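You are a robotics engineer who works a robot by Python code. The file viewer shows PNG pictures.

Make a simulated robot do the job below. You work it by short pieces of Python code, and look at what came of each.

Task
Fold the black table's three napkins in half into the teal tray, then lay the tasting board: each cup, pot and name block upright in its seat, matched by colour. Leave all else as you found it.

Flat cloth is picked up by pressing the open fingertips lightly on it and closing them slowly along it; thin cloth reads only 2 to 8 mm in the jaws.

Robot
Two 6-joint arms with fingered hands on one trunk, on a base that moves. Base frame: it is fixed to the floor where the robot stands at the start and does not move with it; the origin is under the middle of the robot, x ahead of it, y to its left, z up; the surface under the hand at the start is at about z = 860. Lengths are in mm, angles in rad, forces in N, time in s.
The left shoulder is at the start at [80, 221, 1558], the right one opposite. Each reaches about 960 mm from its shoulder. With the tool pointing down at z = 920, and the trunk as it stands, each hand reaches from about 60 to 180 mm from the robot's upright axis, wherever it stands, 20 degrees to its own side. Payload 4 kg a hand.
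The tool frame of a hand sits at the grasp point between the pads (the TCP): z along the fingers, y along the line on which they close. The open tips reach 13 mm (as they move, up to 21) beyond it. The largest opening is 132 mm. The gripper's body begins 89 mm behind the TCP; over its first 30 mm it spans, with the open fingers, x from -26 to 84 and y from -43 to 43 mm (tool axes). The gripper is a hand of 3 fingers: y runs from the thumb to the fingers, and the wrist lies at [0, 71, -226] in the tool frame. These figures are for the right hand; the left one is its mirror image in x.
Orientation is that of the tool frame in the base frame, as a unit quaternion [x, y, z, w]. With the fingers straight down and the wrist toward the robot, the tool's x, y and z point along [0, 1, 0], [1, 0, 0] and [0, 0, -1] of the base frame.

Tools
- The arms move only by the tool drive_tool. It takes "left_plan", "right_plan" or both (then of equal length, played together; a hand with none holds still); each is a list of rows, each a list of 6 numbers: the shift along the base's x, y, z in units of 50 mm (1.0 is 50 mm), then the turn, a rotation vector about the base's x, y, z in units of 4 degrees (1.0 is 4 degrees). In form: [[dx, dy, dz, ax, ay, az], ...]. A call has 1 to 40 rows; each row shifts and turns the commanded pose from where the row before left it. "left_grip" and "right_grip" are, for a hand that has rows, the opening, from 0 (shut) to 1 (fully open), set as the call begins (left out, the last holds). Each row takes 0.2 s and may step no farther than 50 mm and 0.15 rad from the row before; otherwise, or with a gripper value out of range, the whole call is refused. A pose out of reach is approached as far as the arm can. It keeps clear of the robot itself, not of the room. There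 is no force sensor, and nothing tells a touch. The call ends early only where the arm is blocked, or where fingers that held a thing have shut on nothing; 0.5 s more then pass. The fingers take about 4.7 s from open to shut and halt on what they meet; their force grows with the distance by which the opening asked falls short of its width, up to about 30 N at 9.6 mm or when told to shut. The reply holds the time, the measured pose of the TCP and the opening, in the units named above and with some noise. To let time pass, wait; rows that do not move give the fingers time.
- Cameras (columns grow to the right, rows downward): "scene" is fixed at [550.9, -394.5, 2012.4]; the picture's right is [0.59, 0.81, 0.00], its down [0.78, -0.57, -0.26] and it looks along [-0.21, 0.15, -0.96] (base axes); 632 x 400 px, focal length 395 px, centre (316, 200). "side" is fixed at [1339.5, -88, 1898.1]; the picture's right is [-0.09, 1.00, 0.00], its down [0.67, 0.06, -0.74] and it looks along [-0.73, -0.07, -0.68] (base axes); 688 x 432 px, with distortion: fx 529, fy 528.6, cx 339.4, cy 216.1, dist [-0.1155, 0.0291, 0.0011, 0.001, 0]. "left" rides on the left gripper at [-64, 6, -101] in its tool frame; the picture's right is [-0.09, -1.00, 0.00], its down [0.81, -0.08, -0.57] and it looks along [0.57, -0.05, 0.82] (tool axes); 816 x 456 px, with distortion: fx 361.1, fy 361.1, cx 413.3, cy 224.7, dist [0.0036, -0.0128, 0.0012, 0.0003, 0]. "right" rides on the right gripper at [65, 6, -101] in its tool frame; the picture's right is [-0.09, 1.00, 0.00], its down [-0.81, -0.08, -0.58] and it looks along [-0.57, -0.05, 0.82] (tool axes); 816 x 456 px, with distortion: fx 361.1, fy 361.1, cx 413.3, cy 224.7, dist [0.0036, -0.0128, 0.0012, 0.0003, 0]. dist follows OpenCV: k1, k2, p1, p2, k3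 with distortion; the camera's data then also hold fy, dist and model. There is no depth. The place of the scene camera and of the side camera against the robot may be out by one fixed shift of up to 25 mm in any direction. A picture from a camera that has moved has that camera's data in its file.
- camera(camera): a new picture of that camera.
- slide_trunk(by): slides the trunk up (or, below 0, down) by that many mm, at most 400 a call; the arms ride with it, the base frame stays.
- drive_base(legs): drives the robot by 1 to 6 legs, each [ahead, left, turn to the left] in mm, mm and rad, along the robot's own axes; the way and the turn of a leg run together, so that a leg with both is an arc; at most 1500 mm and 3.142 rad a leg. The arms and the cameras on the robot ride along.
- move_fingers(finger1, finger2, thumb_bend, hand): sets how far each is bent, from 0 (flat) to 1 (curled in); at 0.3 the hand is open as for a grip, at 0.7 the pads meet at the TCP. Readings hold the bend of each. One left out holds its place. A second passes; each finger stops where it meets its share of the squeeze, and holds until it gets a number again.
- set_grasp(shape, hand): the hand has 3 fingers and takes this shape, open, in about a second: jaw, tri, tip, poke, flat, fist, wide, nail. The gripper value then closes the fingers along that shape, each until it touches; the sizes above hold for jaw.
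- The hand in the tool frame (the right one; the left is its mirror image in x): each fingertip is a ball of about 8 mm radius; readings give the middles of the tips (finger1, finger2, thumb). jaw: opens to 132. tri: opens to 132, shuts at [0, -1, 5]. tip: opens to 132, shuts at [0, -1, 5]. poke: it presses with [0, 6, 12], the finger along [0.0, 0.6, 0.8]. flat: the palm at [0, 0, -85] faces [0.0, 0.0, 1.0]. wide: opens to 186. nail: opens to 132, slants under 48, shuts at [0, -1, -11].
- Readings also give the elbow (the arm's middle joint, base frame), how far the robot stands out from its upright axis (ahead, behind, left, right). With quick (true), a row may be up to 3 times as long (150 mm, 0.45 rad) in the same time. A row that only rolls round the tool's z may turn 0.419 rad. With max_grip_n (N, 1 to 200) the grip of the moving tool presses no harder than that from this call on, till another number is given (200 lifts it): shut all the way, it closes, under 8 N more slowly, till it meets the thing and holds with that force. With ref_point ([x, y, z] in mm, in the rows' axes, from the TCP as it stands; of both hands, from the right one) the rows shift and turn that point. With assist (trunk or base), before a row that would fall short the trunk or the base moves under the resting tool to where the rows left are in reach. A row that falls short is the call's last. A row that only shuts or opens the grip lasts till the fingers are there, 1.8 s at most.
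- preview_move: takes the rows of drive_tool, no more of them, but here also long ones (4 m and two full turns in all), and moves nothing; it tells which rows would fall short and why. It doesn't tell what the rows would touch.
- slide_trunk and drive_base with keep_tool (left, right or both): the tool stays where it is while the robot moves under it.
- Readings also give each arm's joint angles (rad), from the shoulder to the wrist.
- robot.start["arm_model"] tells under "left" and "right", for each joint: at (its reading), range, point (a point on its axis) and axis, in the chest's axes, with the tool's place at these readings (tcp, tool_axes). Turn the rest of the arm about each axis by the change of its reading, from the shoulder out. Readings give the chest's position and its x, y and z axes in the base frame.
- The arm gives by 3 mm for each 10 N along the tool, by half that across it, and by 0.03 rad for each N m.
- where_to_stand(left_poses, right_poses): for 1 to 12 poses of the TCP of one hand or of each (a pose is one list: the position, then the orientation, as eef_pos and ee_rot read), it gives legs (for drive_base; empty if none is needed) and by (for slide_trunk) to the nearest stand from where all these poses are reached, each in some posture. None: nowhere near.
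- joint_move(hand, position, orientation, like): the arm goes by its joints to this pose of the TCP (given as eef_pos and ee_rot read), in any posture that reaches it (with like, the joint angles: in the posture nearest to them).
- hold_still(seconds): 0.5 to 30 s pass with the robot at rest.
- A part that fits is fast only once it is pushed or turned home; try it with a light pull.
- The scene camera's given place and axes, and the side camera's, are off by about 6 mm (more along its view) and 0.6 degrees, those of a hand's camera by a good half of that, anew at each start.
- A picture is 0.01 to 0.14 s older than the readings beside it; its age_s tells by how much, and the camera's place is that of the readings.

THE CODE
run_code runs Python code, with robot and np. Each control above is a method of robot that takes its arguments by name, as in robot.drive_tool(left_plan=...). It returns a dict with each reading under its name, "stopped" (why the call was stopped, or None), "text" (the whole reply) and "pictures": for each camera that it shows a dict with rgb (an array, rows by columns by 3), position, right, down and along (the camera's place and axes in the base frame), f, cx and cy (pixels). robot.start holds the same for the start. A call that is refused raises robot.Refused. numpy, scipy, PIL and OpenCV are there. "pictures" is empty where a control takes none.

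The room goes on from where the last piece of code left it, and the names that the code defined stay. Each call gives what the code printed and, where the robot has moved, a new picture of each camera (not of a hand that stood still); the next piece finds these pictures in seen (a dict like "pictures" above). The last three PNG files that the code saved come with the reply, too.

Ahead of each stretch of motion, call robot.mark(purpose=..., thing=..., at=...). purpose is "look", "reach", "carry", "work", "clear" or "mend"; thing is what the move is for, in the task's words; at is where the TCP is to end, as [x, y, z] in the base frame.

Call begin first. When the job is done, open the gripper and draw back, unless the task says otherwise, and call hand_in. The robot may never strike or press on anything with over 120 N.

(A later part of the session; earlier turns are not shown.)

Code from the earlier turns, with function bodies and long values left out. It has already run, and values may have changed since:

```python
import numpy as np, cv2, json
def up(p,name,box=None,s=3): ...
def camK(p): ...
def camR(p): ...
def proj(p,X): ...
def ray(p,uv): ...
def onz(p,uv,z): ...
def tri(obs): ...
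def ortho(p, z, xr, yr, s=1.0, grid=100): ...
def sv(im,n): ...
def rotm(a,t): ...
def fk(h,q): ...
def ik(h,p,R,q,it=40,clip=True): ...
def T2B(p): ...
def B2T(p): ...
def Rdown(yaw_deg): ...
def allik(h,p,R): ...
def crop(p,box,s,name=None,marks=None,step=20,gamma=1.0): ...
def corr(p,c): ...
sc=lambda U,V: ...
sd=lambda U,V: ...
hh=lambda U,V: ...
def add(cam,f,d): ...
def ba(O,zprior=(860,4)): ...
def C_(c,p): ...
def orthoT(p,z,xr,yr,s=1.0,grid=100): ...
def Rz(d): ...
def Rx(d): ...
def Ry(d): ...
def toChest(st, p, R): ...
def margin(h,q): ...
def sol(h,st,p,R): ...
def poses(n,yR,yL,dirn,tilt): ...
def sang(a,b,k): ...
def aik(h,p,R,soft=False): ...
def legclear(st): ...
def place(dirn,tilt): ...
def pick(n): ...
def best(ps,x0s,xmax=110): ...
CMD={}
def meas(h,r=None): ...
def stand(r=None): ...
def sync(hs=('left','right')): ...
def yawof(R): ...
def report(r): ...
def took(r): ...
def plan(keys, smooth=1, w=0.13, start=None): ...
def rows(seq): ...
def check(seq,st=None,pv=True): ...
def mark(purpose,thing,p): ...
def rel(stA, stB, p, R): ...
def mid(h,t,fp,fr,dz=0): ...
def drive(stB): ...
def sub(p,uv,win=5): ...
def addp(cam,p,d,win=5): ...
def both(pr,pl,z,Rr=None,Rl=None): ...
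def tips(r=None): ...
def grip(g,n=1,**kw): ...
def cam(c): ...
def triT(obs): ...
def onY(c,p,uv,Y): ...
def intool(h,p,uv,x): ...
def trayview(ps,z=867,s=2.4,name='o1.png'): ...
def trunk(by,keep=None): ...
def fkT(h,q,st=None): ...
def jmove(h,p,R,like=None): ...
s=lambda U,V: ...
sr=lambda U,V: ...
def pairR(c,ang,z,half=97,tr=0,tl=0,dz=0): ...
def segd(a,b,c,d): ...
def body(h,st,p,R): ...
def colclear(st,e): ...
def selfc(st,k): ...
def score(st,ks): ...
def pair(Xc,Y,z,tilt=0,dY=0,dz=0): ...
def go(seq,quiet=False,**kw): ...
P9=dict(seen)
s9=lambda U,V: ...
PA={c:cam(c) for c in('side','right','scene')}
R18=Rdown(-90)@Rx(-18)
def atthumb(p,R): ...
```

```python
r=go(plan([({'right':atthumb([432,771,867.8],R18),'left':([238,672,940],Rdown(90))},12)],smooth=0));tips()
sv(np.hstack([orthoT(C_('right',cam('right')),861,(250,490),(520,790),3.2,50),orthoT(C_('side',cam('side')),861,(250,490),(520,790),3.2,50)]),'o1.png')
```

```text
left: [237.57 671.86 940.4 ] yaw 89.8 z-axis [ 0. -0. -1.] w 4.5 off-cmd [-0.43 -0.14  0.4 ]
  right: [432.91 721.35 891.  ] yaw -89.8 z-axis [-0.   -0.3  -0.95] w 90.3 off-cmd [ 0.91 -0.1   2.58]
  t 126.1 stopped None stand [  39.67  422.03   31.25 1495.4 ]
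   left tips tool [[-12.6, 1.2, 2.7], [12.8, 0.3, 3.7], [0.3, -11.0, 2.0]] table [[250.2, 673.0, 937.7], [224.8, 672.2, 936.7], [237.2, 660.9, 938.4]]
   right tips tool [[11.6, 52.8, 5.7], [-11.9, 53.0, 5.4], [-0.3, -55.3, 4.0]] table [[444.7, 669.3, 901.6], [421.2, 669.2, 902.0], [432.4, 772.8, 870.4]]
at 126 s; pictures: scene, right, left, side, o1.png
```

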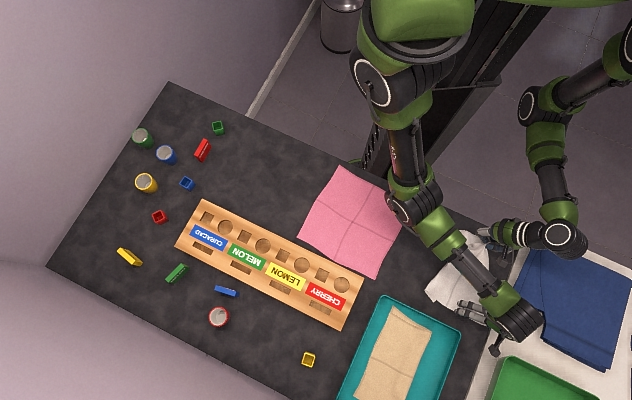

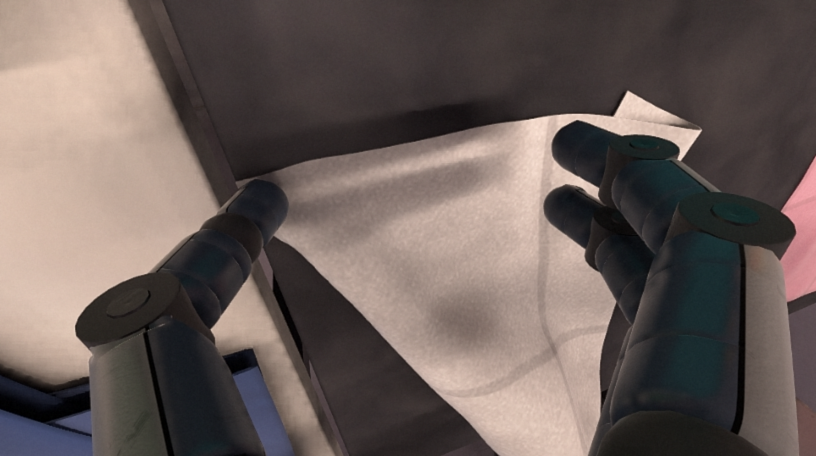

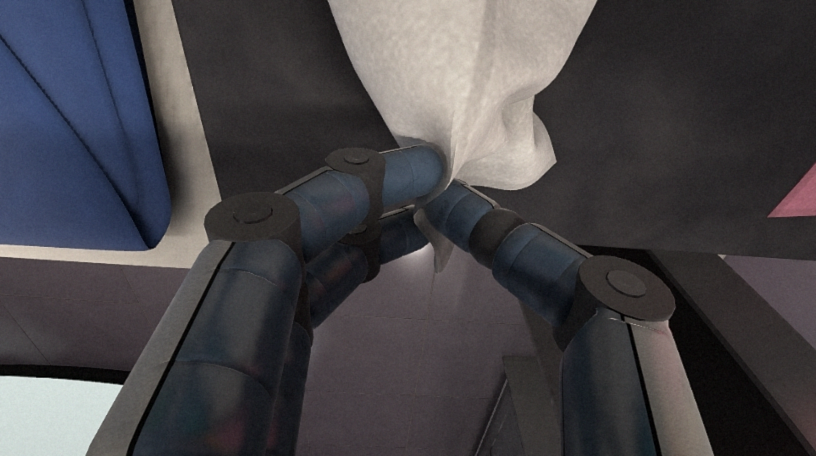

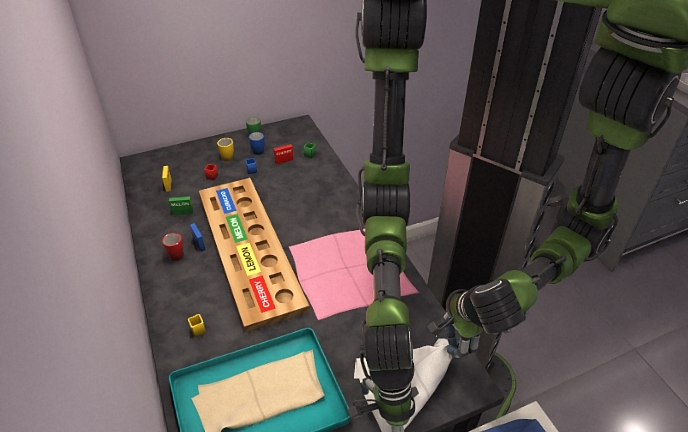

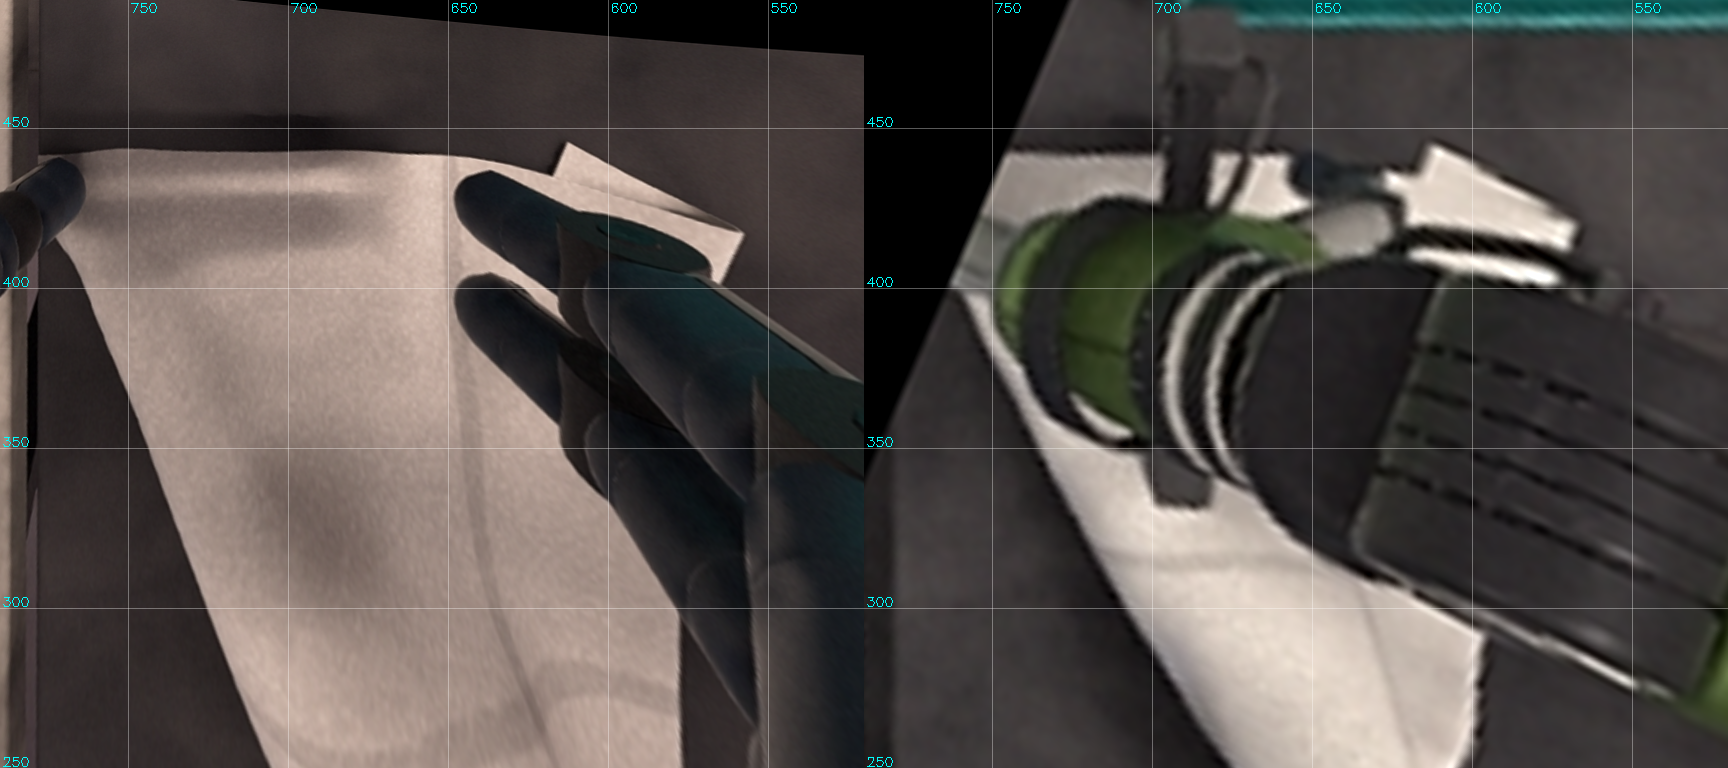

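```python
Rr=Rdown(-90)@Rx(-0.8)
mark('mend','white napkin',[420,654,873])
p,R=CMD['right']
r=go(plan([({'right':(p+[0,0,22],R18)},-1)],smooth=0),quiet=True)
r=go(plan([({'right':([422,660,905],Rr)},12),({'right':([420,654,886],Rr)},-3)],smooth=0),right_grip=44/132,max_grip_n=16);tips()
pr_=cam('right');sv(orthoT(C_('right',pr_),861,(300,490),(540,790),4,50),'o1.png')
```

```text
left: [237.89 672.48 940.2 ] yaw 89.8 z-axis [ 0. -0. -1.] w 4.5 off-cmd [-0.11  0.48  0.2 ]
  right: [420.24 654.66 886.5 ] yaw -89.8 z-axis [-0.01 -0.02 -1.  ] w 43.8 off-cmd [0.24 0.66 0.5 ]
  t 129.7 stopped None stand [  39.67  422.03   31.25 1495.3 ]
   left tips tool [[-12.6, 1.2, 2.7], [12.8, 0.3, 3.7], [0.3, -11.0, 2.0]] table [[250.5, 673.6, 937.5], [225.1, 672.8, 936.5], [237.6, 661.5, 938.2]]
   right tips tool [[12.2, 30.0, 5.0], [-12.1, 30.4, 4.8], [-0.1, -30.7, 4.4]] table [[432.5, 624.6, 882.0], [408.2, 624.1, 882.3], [420.0, 685.3, 881.6]]
at 130 s; pictures: scene, right, side, o1.png
```

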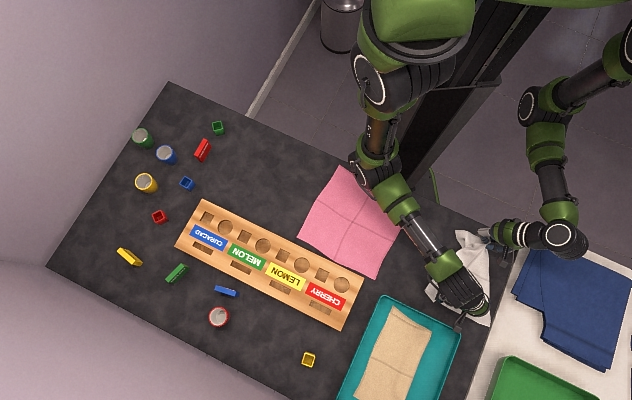

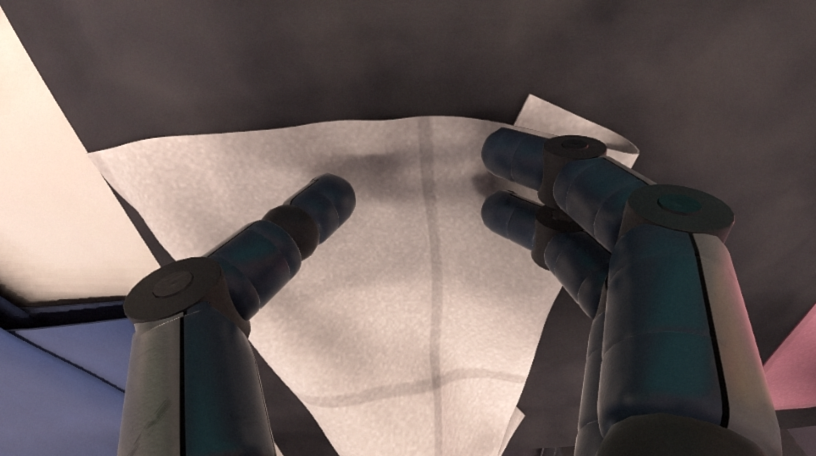

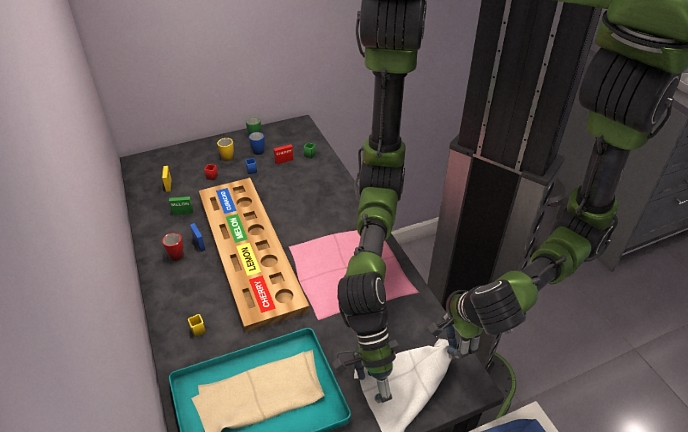

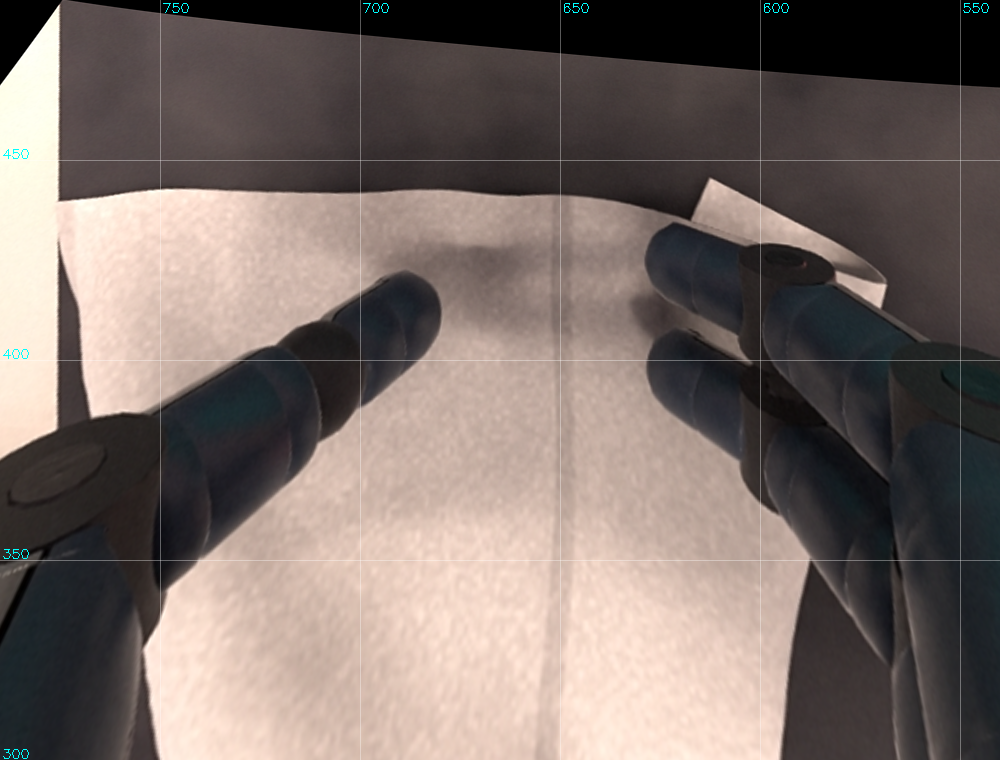

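```python
r=go(plan([({'right':([418.5,653,872.8],Rr)},-3)],smooth=0));tips();print(meas('right')[1][:,2]*57.3)
```

```text
left: [237.67 672.49 940.1 ] yaw 89.8 z-axis [ 0. -0. -1.] w 4.5 off-cmd [-0.33  0.49  0.1 ]
  right: [419.16 654.32 875.  ] yaw -89.8 z-axis [-0.01 -0.01 -1.  ] w 44.1 off-cmd [0.66 1.32 2.2 ]
  t 134.3 stopped None stand [  39.67  422.03   31.25 1495.5 ]
   left tips tool [[-12.6, 1.2, 2.7], [12.8, 0.3, 3.7], [0.3, -11.0, 2.0]] table [[250.3, 673.6, 937.4], [224.9, 672.8, 936.4], [237.3, 661.5, 938.1]]
   right tips tool [[12.2, 30.0, 5.0], [-12.1, 30.4, 4.8], [-0.1, -29.6, 3.9]] table [[431.4, 624.3, 870.4], [407.1, 623.8, 870.7], [418.9, 683.9, 870.7]]
[ -0.29  -0.85 -57.29]
at 134 s; pictures: scene, right, side
```

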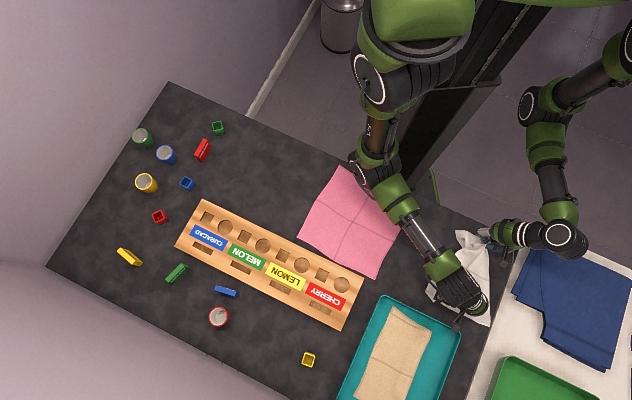

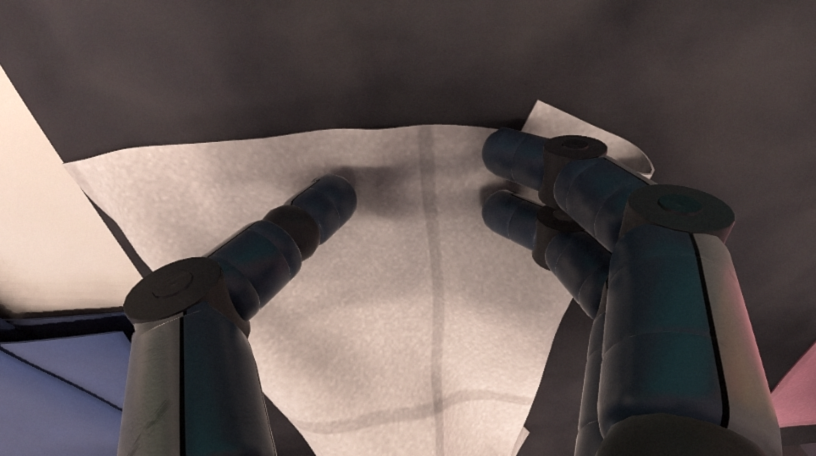

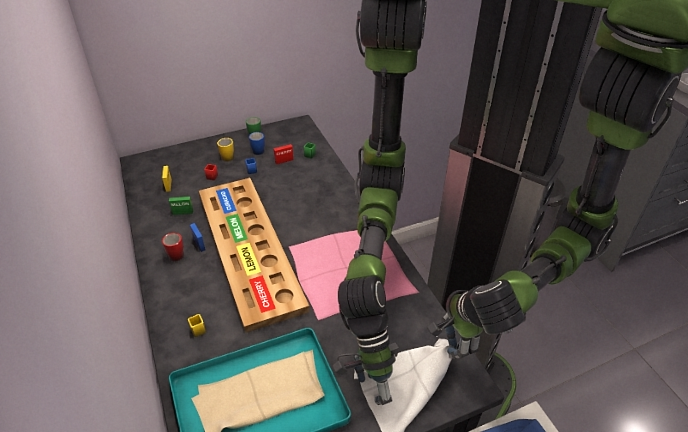

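```python
Rr=Rdown(-90)@Rx(-0.45)
mark('mend','white napkin',[418,653,873])
try:
    r=go(plan([({'right':([418.5,653,872.8],Rr)},-1),({'right':([418.5,653,872.8],Rr)},-10)],smooth=0),right_grip=0,max_grip_n=16)
finally:
    tips();pr_=cam('right');sv(np.hstack([orthoT(C_('right',pr_),861,(300,490),(540,790),4,50),crop(pr_,(320,80,560,270),4,gamma=1.3)]),'o1.png')
```

```text
left: [237.94 672.57 940.3 ] yaw 89.8 z-axis [ 0. -0. -1.] w 4.5 off-cmd [-0.06  0.57  0.3 ]
  right: [419.49 653.24 872.6 ] yaw -89.8 z-axis [-0.   -0.01 -1.  ] w 10.5 off-cmd [ 0.99  0.24 -0.2 ]
  t 137.4 stopped None stand [  39.71  422.12   31.25 1495.3 ]
   left tips tool [[-12.6, 1.2, 2.7], [12.8, 0.3, 3.7], [0.3, -11.0, 2.0]] table [[250.5, 673.7, 937.6], [225.1, 672.9, 936.6], [237.6, 661.6, 938.3]]
   right tips tool [[12.0, 0.4, 1.0], [-12.0, -4.4, 1.7], [0.0, -15.9, 0.6]] table [[431.5, 652.9, 871.6], [407.5, 657.6, 870.9], [419.4, 669.1, 871.8]]
at 138 s; pictures: scene, right, side, o1.png
```

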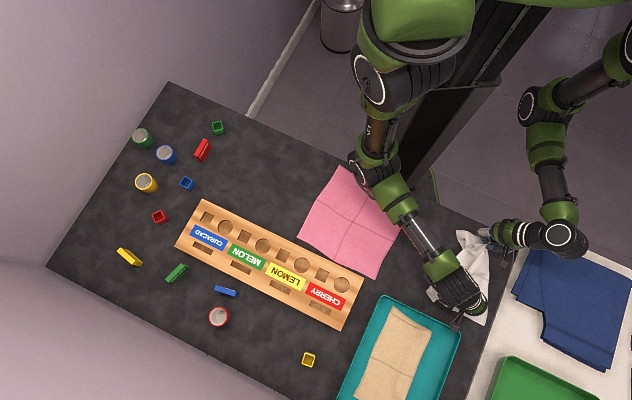

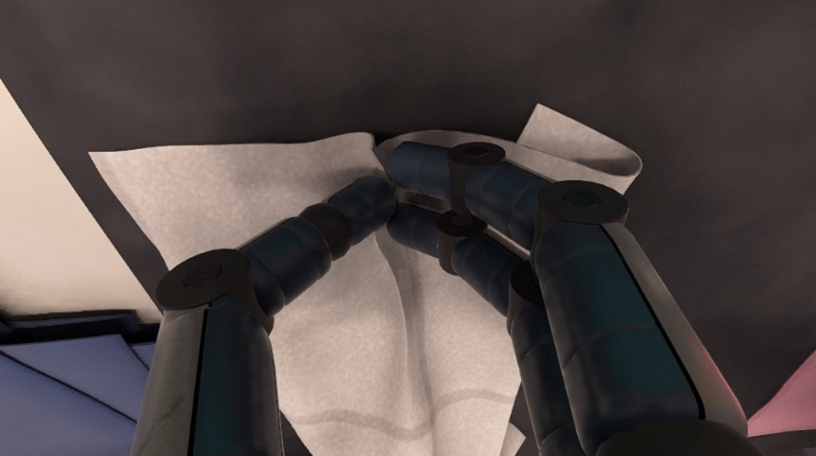

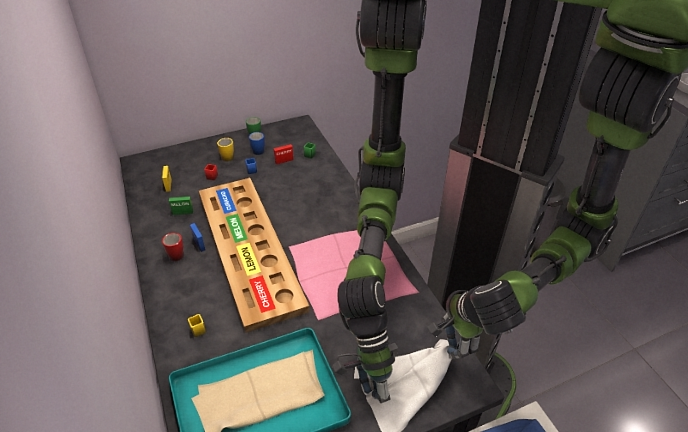

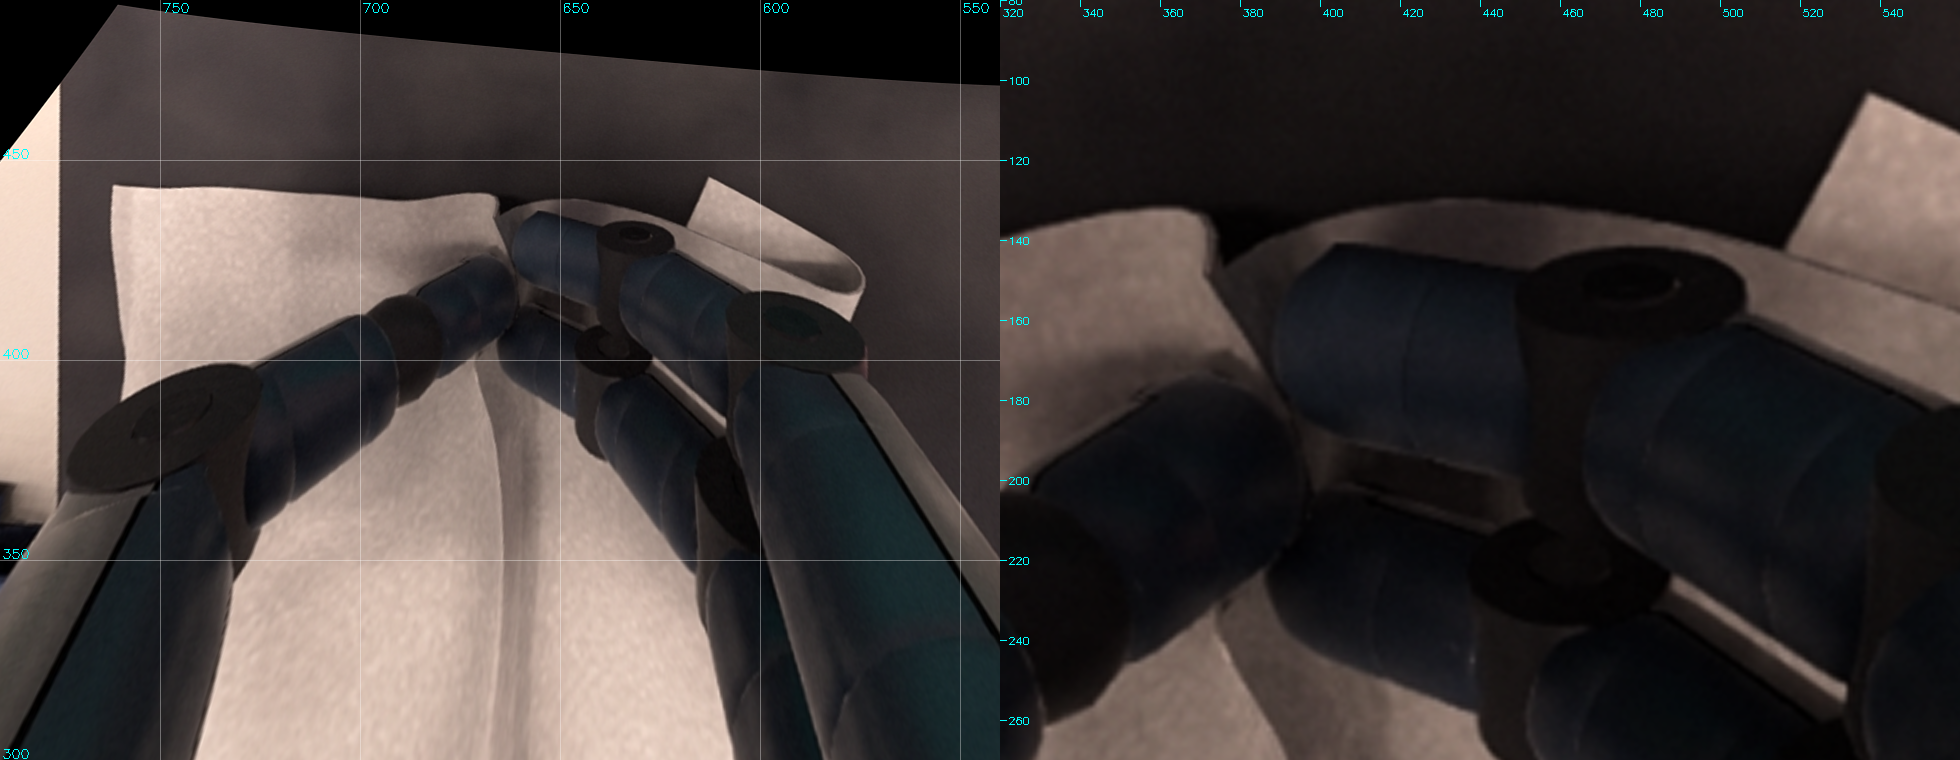

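```python
DX=196
mark('carry','white napkin',[742,684,1015])
k1={'right':([421,655,895],Rdown(-90)),'left':([238,672,942],Rdown(90))}
seq=plan([(k1,8),(pair(340,664,960,dY=-14),20),(pair(362,664,996,dY=-14),20)]);check(seq,pv=False)
r=go(seq);tips()
sv(np.hstack([crop(cam('side'),(320,290,480,432),5.5,gamma=1.5),crop(cam('right'),(300,0,520,195),4,gamma=1.2)[:780].repeat(1,0)[list(range(780))+[779]]]),'b.png')
```

```text
left 12 rows; q min [-0.23 -0.32  2.12  0.71 -2.08  1.44] max [-0.19 -0.22  2.2   0.77 -1.96  1.61] maxstep 0.04
  right 12 rows; q min [-0.46 -0.05  1.67  0.39 -1.4   2.48] max [-0.37  0.06  1.91  0.41 -1.05  2.54] maxstep 0.05
Traceback (most recent call last):
  File "code72", line 6, in <module>
    r=go(seq);tips()
  File "code63", line 7, in go
    raise Exception('NOT RUN: '+t[:700])
Exception: NOT RUN: left hand would fall short: row 9, 10, 11 (row 9: joint 5 at its end (1 is at the shoulder); short by 11.0 mm and 0.0 rad; the last pose is in reach with the trunk moved by 50.0 mm; with assist the robot looks for a place from which the rows are in reach)
left fingertips at the last pose, as now bent (base frame): [[723.0, 69.0, 993.0], [712.0, 91.0, 993.0], [707.0, 74.0, 994.0]]
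right fingertips at the last pose, as now bent (base frame): [[803.0, -111.0, 994.0], [794.0, -88.0, 993.0], [810.0, -93.0, 994.0]]
at 138 s; pictures: scene, side
```

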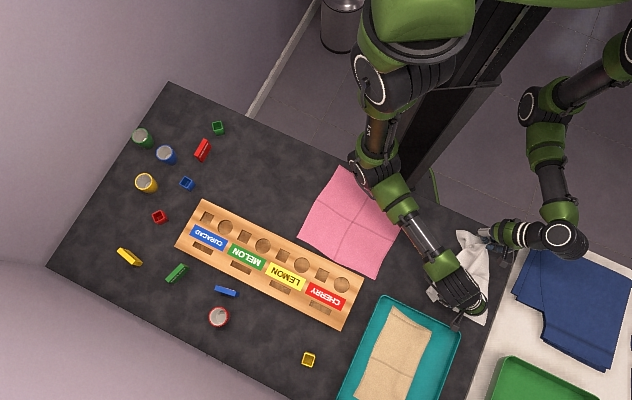

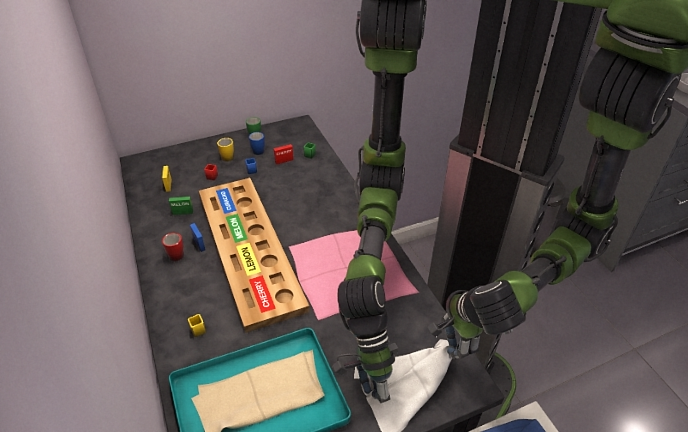

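```python
r=go(plan([(k1,8),(pair(338,660,942,dY=-14),16)]),quiet=True)
r=trunk(58);tips()
sv(np.hstack([crop(cam('side'),(320,290,480,432),5.5,gamma=1.5)[:780],crop(cam('right'),(300,0,520,195),4,gamma=1.2)[:780]]),'b.png')
seq=plan([(pair(375,660,1032,dY=-14),25),(pair(600,680,1040,dY=-14),40),(pair(644,684,1020,dY=-14),22)]);check(seq)
```

```text
left: [240.02 667.51 999.5 ] yaw 89.8 z-axis [ 0. -0. -1.] w 4.5 off-cmd [0. 0. 0.]
  right: [436.73 654.21 999.4 ] yaw -89.8 z-axis [-0. -0. -1.] w 5.7 off-cmd [0. 0. 0.]
  t 144.5 stopped None stand [  39.67  422.03   31.25 1553.7 ]
   left tips tool [[-12.6, 1.2, 2.7], [12.8, 0.3, 3.7], [0.3, -11.0, 2.0]] table [[252.6, 668.7, 996.8], [227.2, 667.8, 995.8], [239.7, 656.5, 997.5]]
   right tips tool [[11.7, -2.3, 2.2], [-12.3, -3.8, 2.9], [0.1, -16.0, 1.4]] table [[448.4, 656.5, 997.2], [424.4, 658.0, 996.5], [436.8, 670.2, 998.0]]
  left 13 rows; q min [-0.35 -0.32  1.17  0.7  -2.01  1.46] max [-0.21  0.51  2.12  0.75 -1.78  1.62] maxstep 0.13
  right 13 rows; q min [-0.42 -0.01  0.83  0.4  -1.37  2.01] max [-0.02  0.71  1.84  0.62 -1.19  2.51] maxstep 0.14
every row is in reach
left fingertips at the last pose, as now bent (base frame): [[872.0, -171.0, 1017.0], [860.0, -150.0, 1017.0], [855.0, -166.0, 1018.0]]
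right fingertips at the last pose, as now bent (base frame): [[951.0, -350.0, 1018.0], [942.0, -328.0, 1017.0], [958.0, -333.0, 1018.0]]
at 145 s; pictures: scene, right, left, side, b.png
```

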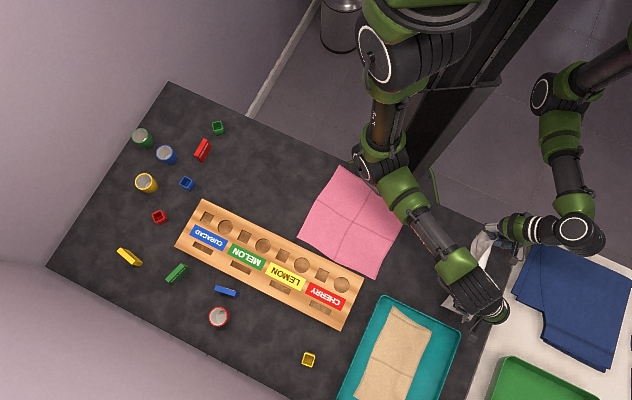

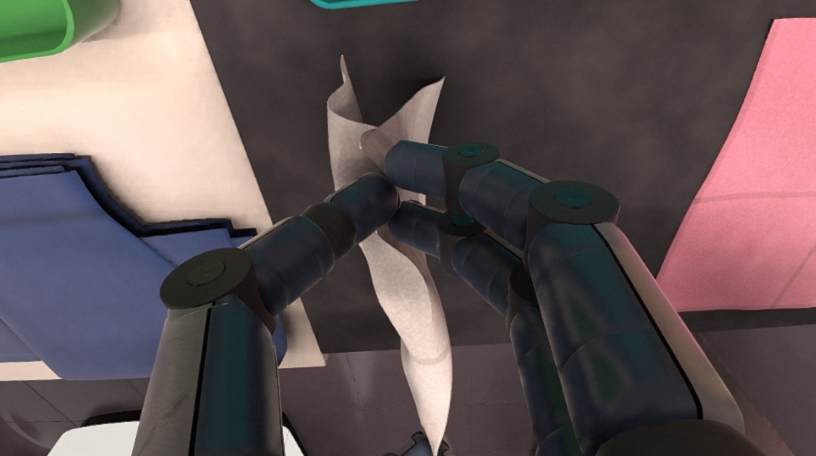

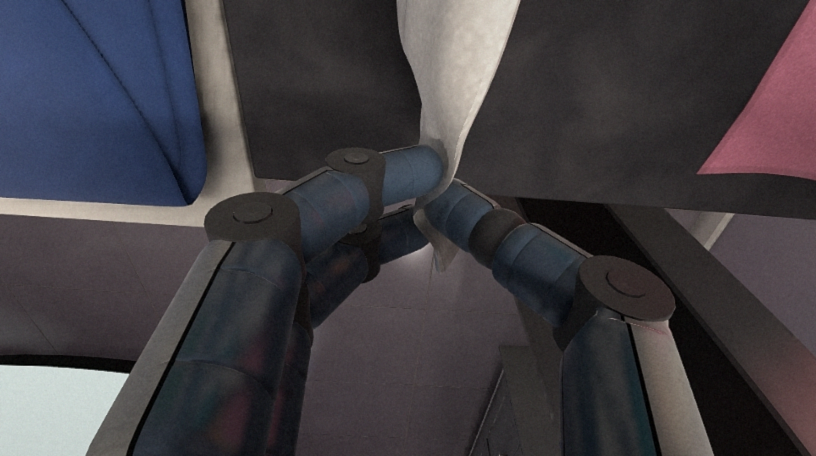

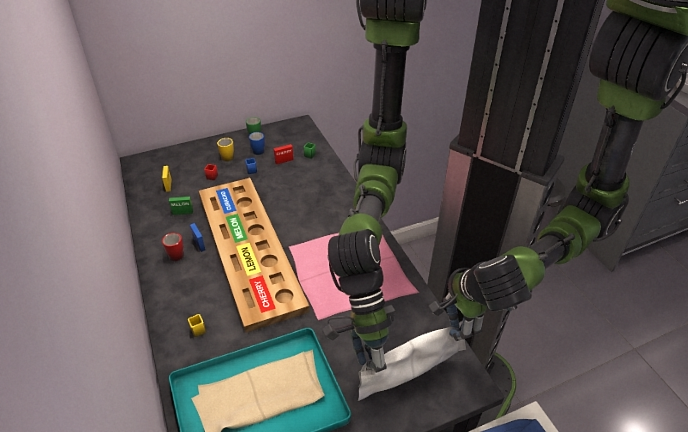

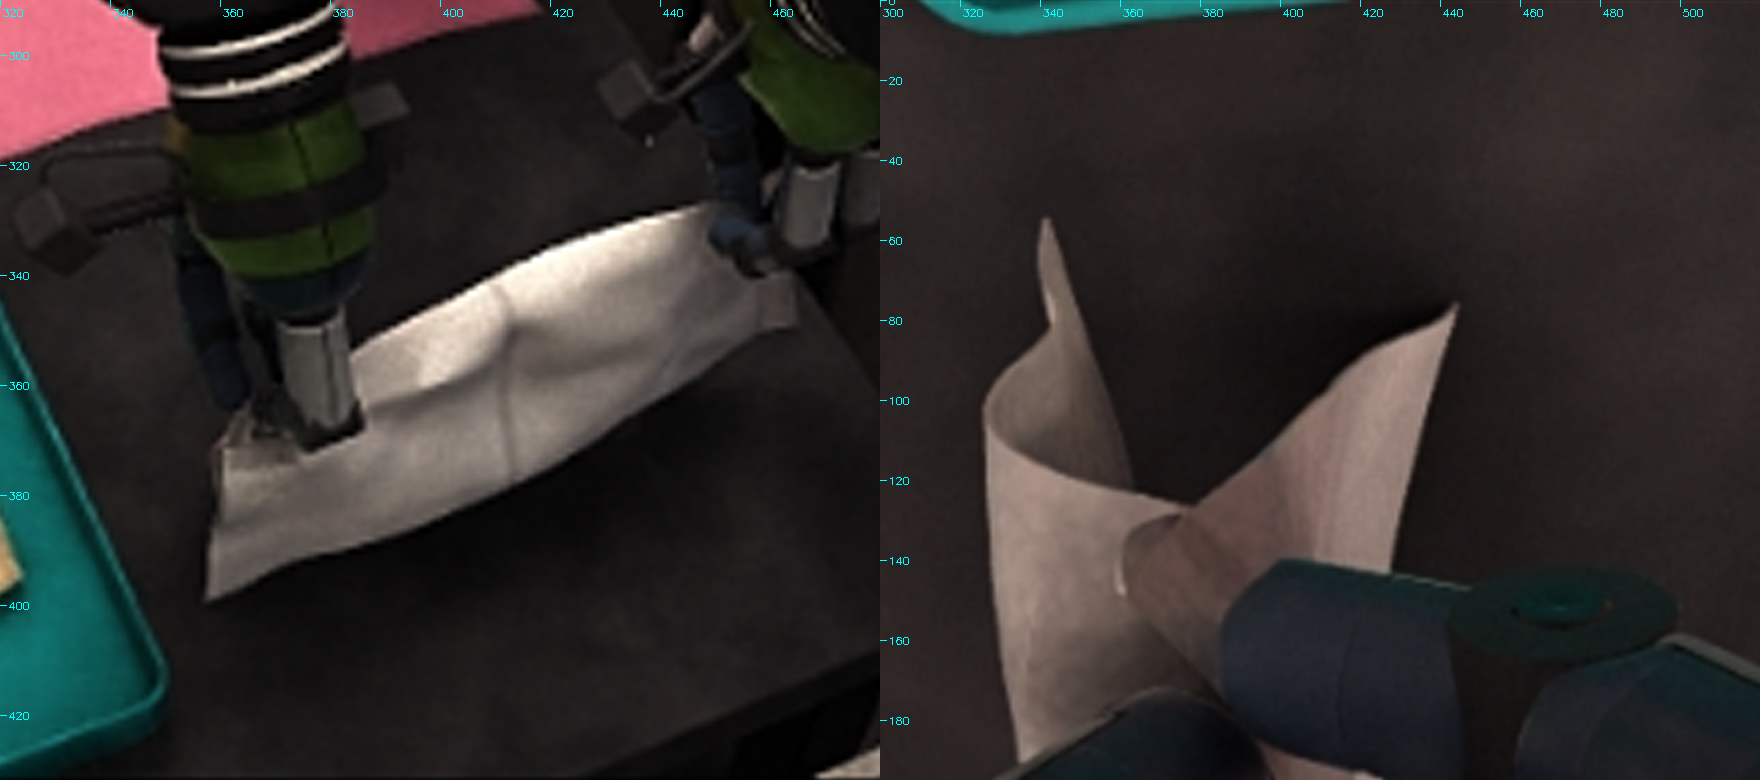

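```python
DX=200
seq=plan([(pair(380,660,1030,dY=-14),25),(pair(460,668,1046,dY=-14),35),(pair(600,678,1042,dY=-14),40),(pair(642,680,1020,dY=-14),22)]);check(seq,pv=False)
r=go(seq);tips()
P8={c:cam(c) for c in('side','right')}
sv(np.hstack([crop(P8['side'],(150,272,350,432),4.5,gamma=1.4),crop(P8['right'],(300,0,500,160),4.5)]),'b.png')
```

```text
left 15 rows; q min [-0.36 -0.32  1.19  0.7  -2.02  1.46] max [-0.21  0.5   2.12  0.76 -1.78  1.64] maxstep 0.13
  right 15 rows; q min [-0.42 -0.01  0.85  0.4  -1.4   2.01] max [-0.02  0.7   1.83  0.62 -1.2   2.51] maxstep 0.13
  left: [ 542.14  686.01 1020.8 ] yaw 90.2 z-axis [ 0.  0. -1.] w 4.5 off-cmd [ 0.14 -0.99  0.8 ]
  right: [ 742.33  672.   1020.2 ] yaw -90.3 z-axis [-0.  0. -1.] w 5.7 off-cmd [ 0.33 -1.    0.2 ]
  t 149.2 stopped None stand [  39.67  422.03   31.25 1553.7 ]
   left tips tool [[-12.6, 1.2, 2.7], [12.8, 0.3, 3.7], [0.3, -11.0, 2.0]] table [[554.7, 687.2, 1018.2], [529.4, 686.3, 1017.0], [541.9, 675.0, 1018.8]]
   right tips tool [[11.7, -2.3, 2.2], [-12.3, -3.8, 2.9], [0.1, -16.0, 1.4]] table [[754.0, 674.2, 1018.0], [730.0, 675.9, 1017.3], [742.5, 688.0, 1018.8]]
at 149 s; pictures: scene, right, left, side, b.png
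```

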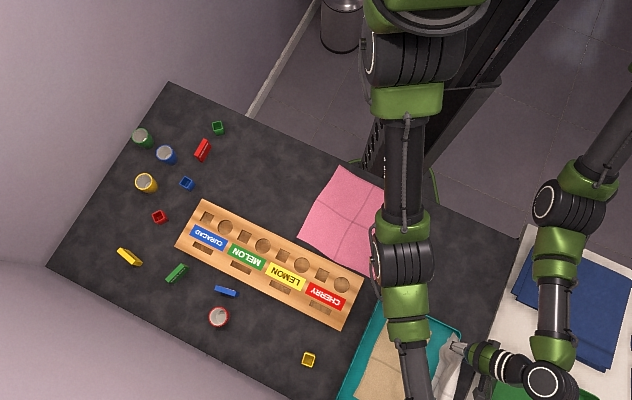

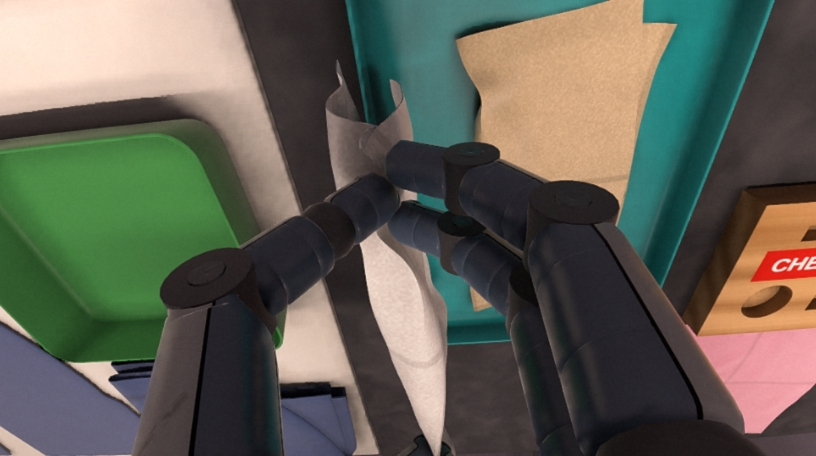

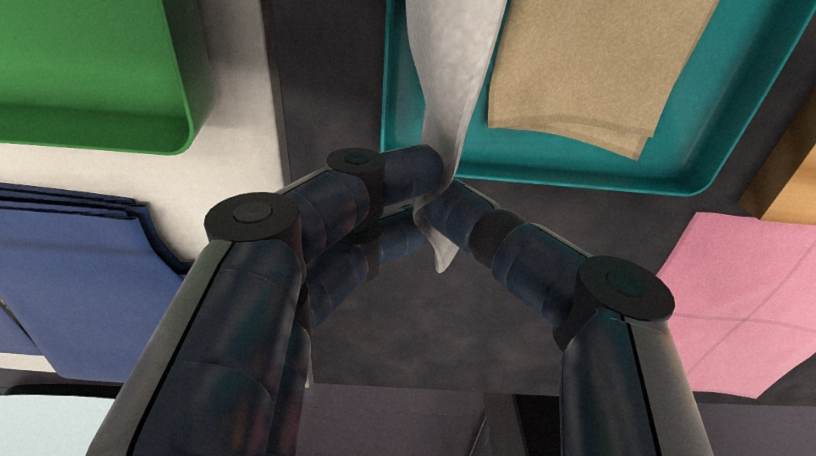

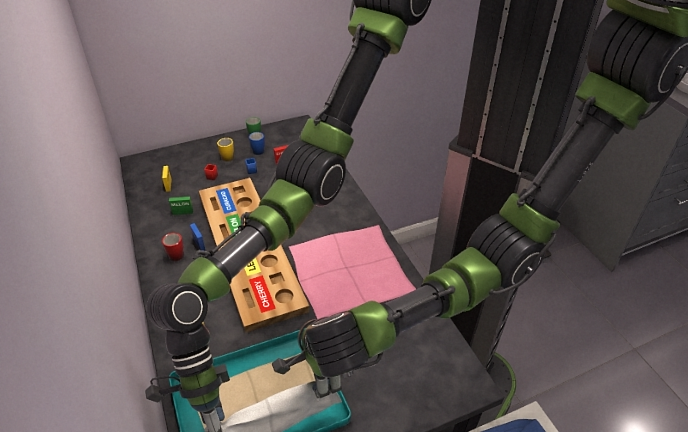

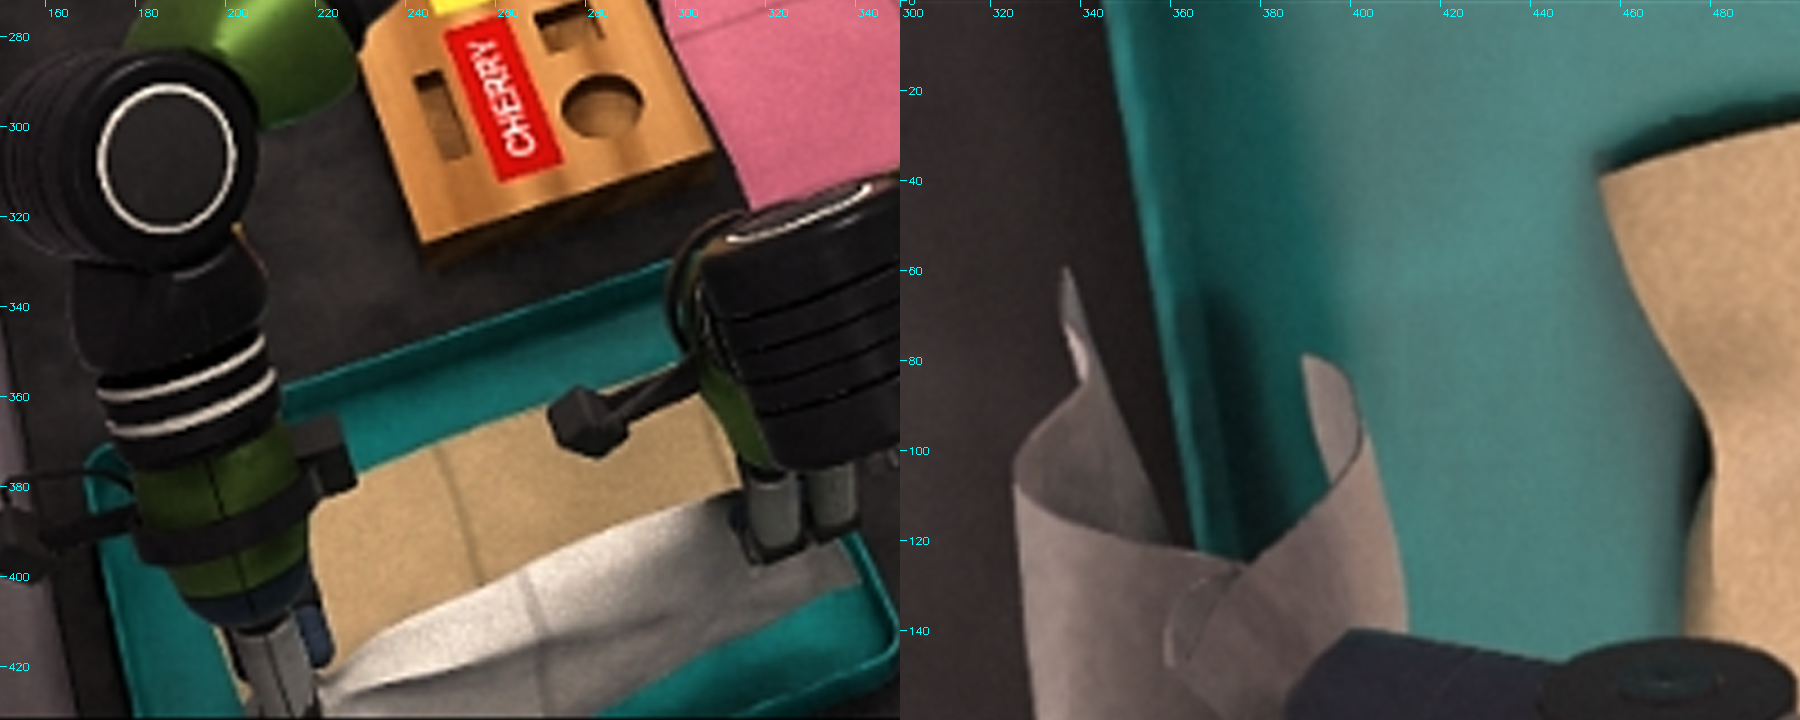

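```python
mark('work','white napkin',[742,545,897])
seq=plan([(pair(643,660,1003,dY=-14),12),(pair(643,630,980,dY=-14),12),(pair(643,592,942,dY=-14),13)]);check(seq,pv=False)
r=go(seq)
trayview([('right',cam('right')),('left',cam('left')),('side',cam('side')),('scene',cam('scene'))],z=868)
```

```text
left 14 rows; q min [-0.52  0.48  0.97  0.7  -1.78  1.48] max [-0.36  0.5   1.19  0.7  -1.51  1.5 ] maxstep 0.03
  right 14 rows; q min [-0.02  0.59  0.81  0.62 -1.2   1.8 ] max [ 0.11  0.7   0.86  0.69 -1.17  2.01] maxstep 0.02
  left: [543.36 598.08 942.5 ] yaw 90.2 z-axis [ 0.  0. -1.] w 4.5 off-cmd [ 0.36 -0.92  0.5 ]
  right: [743.06 584.22 942.  ] yaw -90.3 z-axis [-0.  0. -1.] w 5.7 off-cmd [ 0.06 -0.78  0.  ]
  t 152.8 stopped None stand [  39.67  422.03   31.25 1553.7 ]
at 153 s; pictures: scene, right, left, side, o1.png
```

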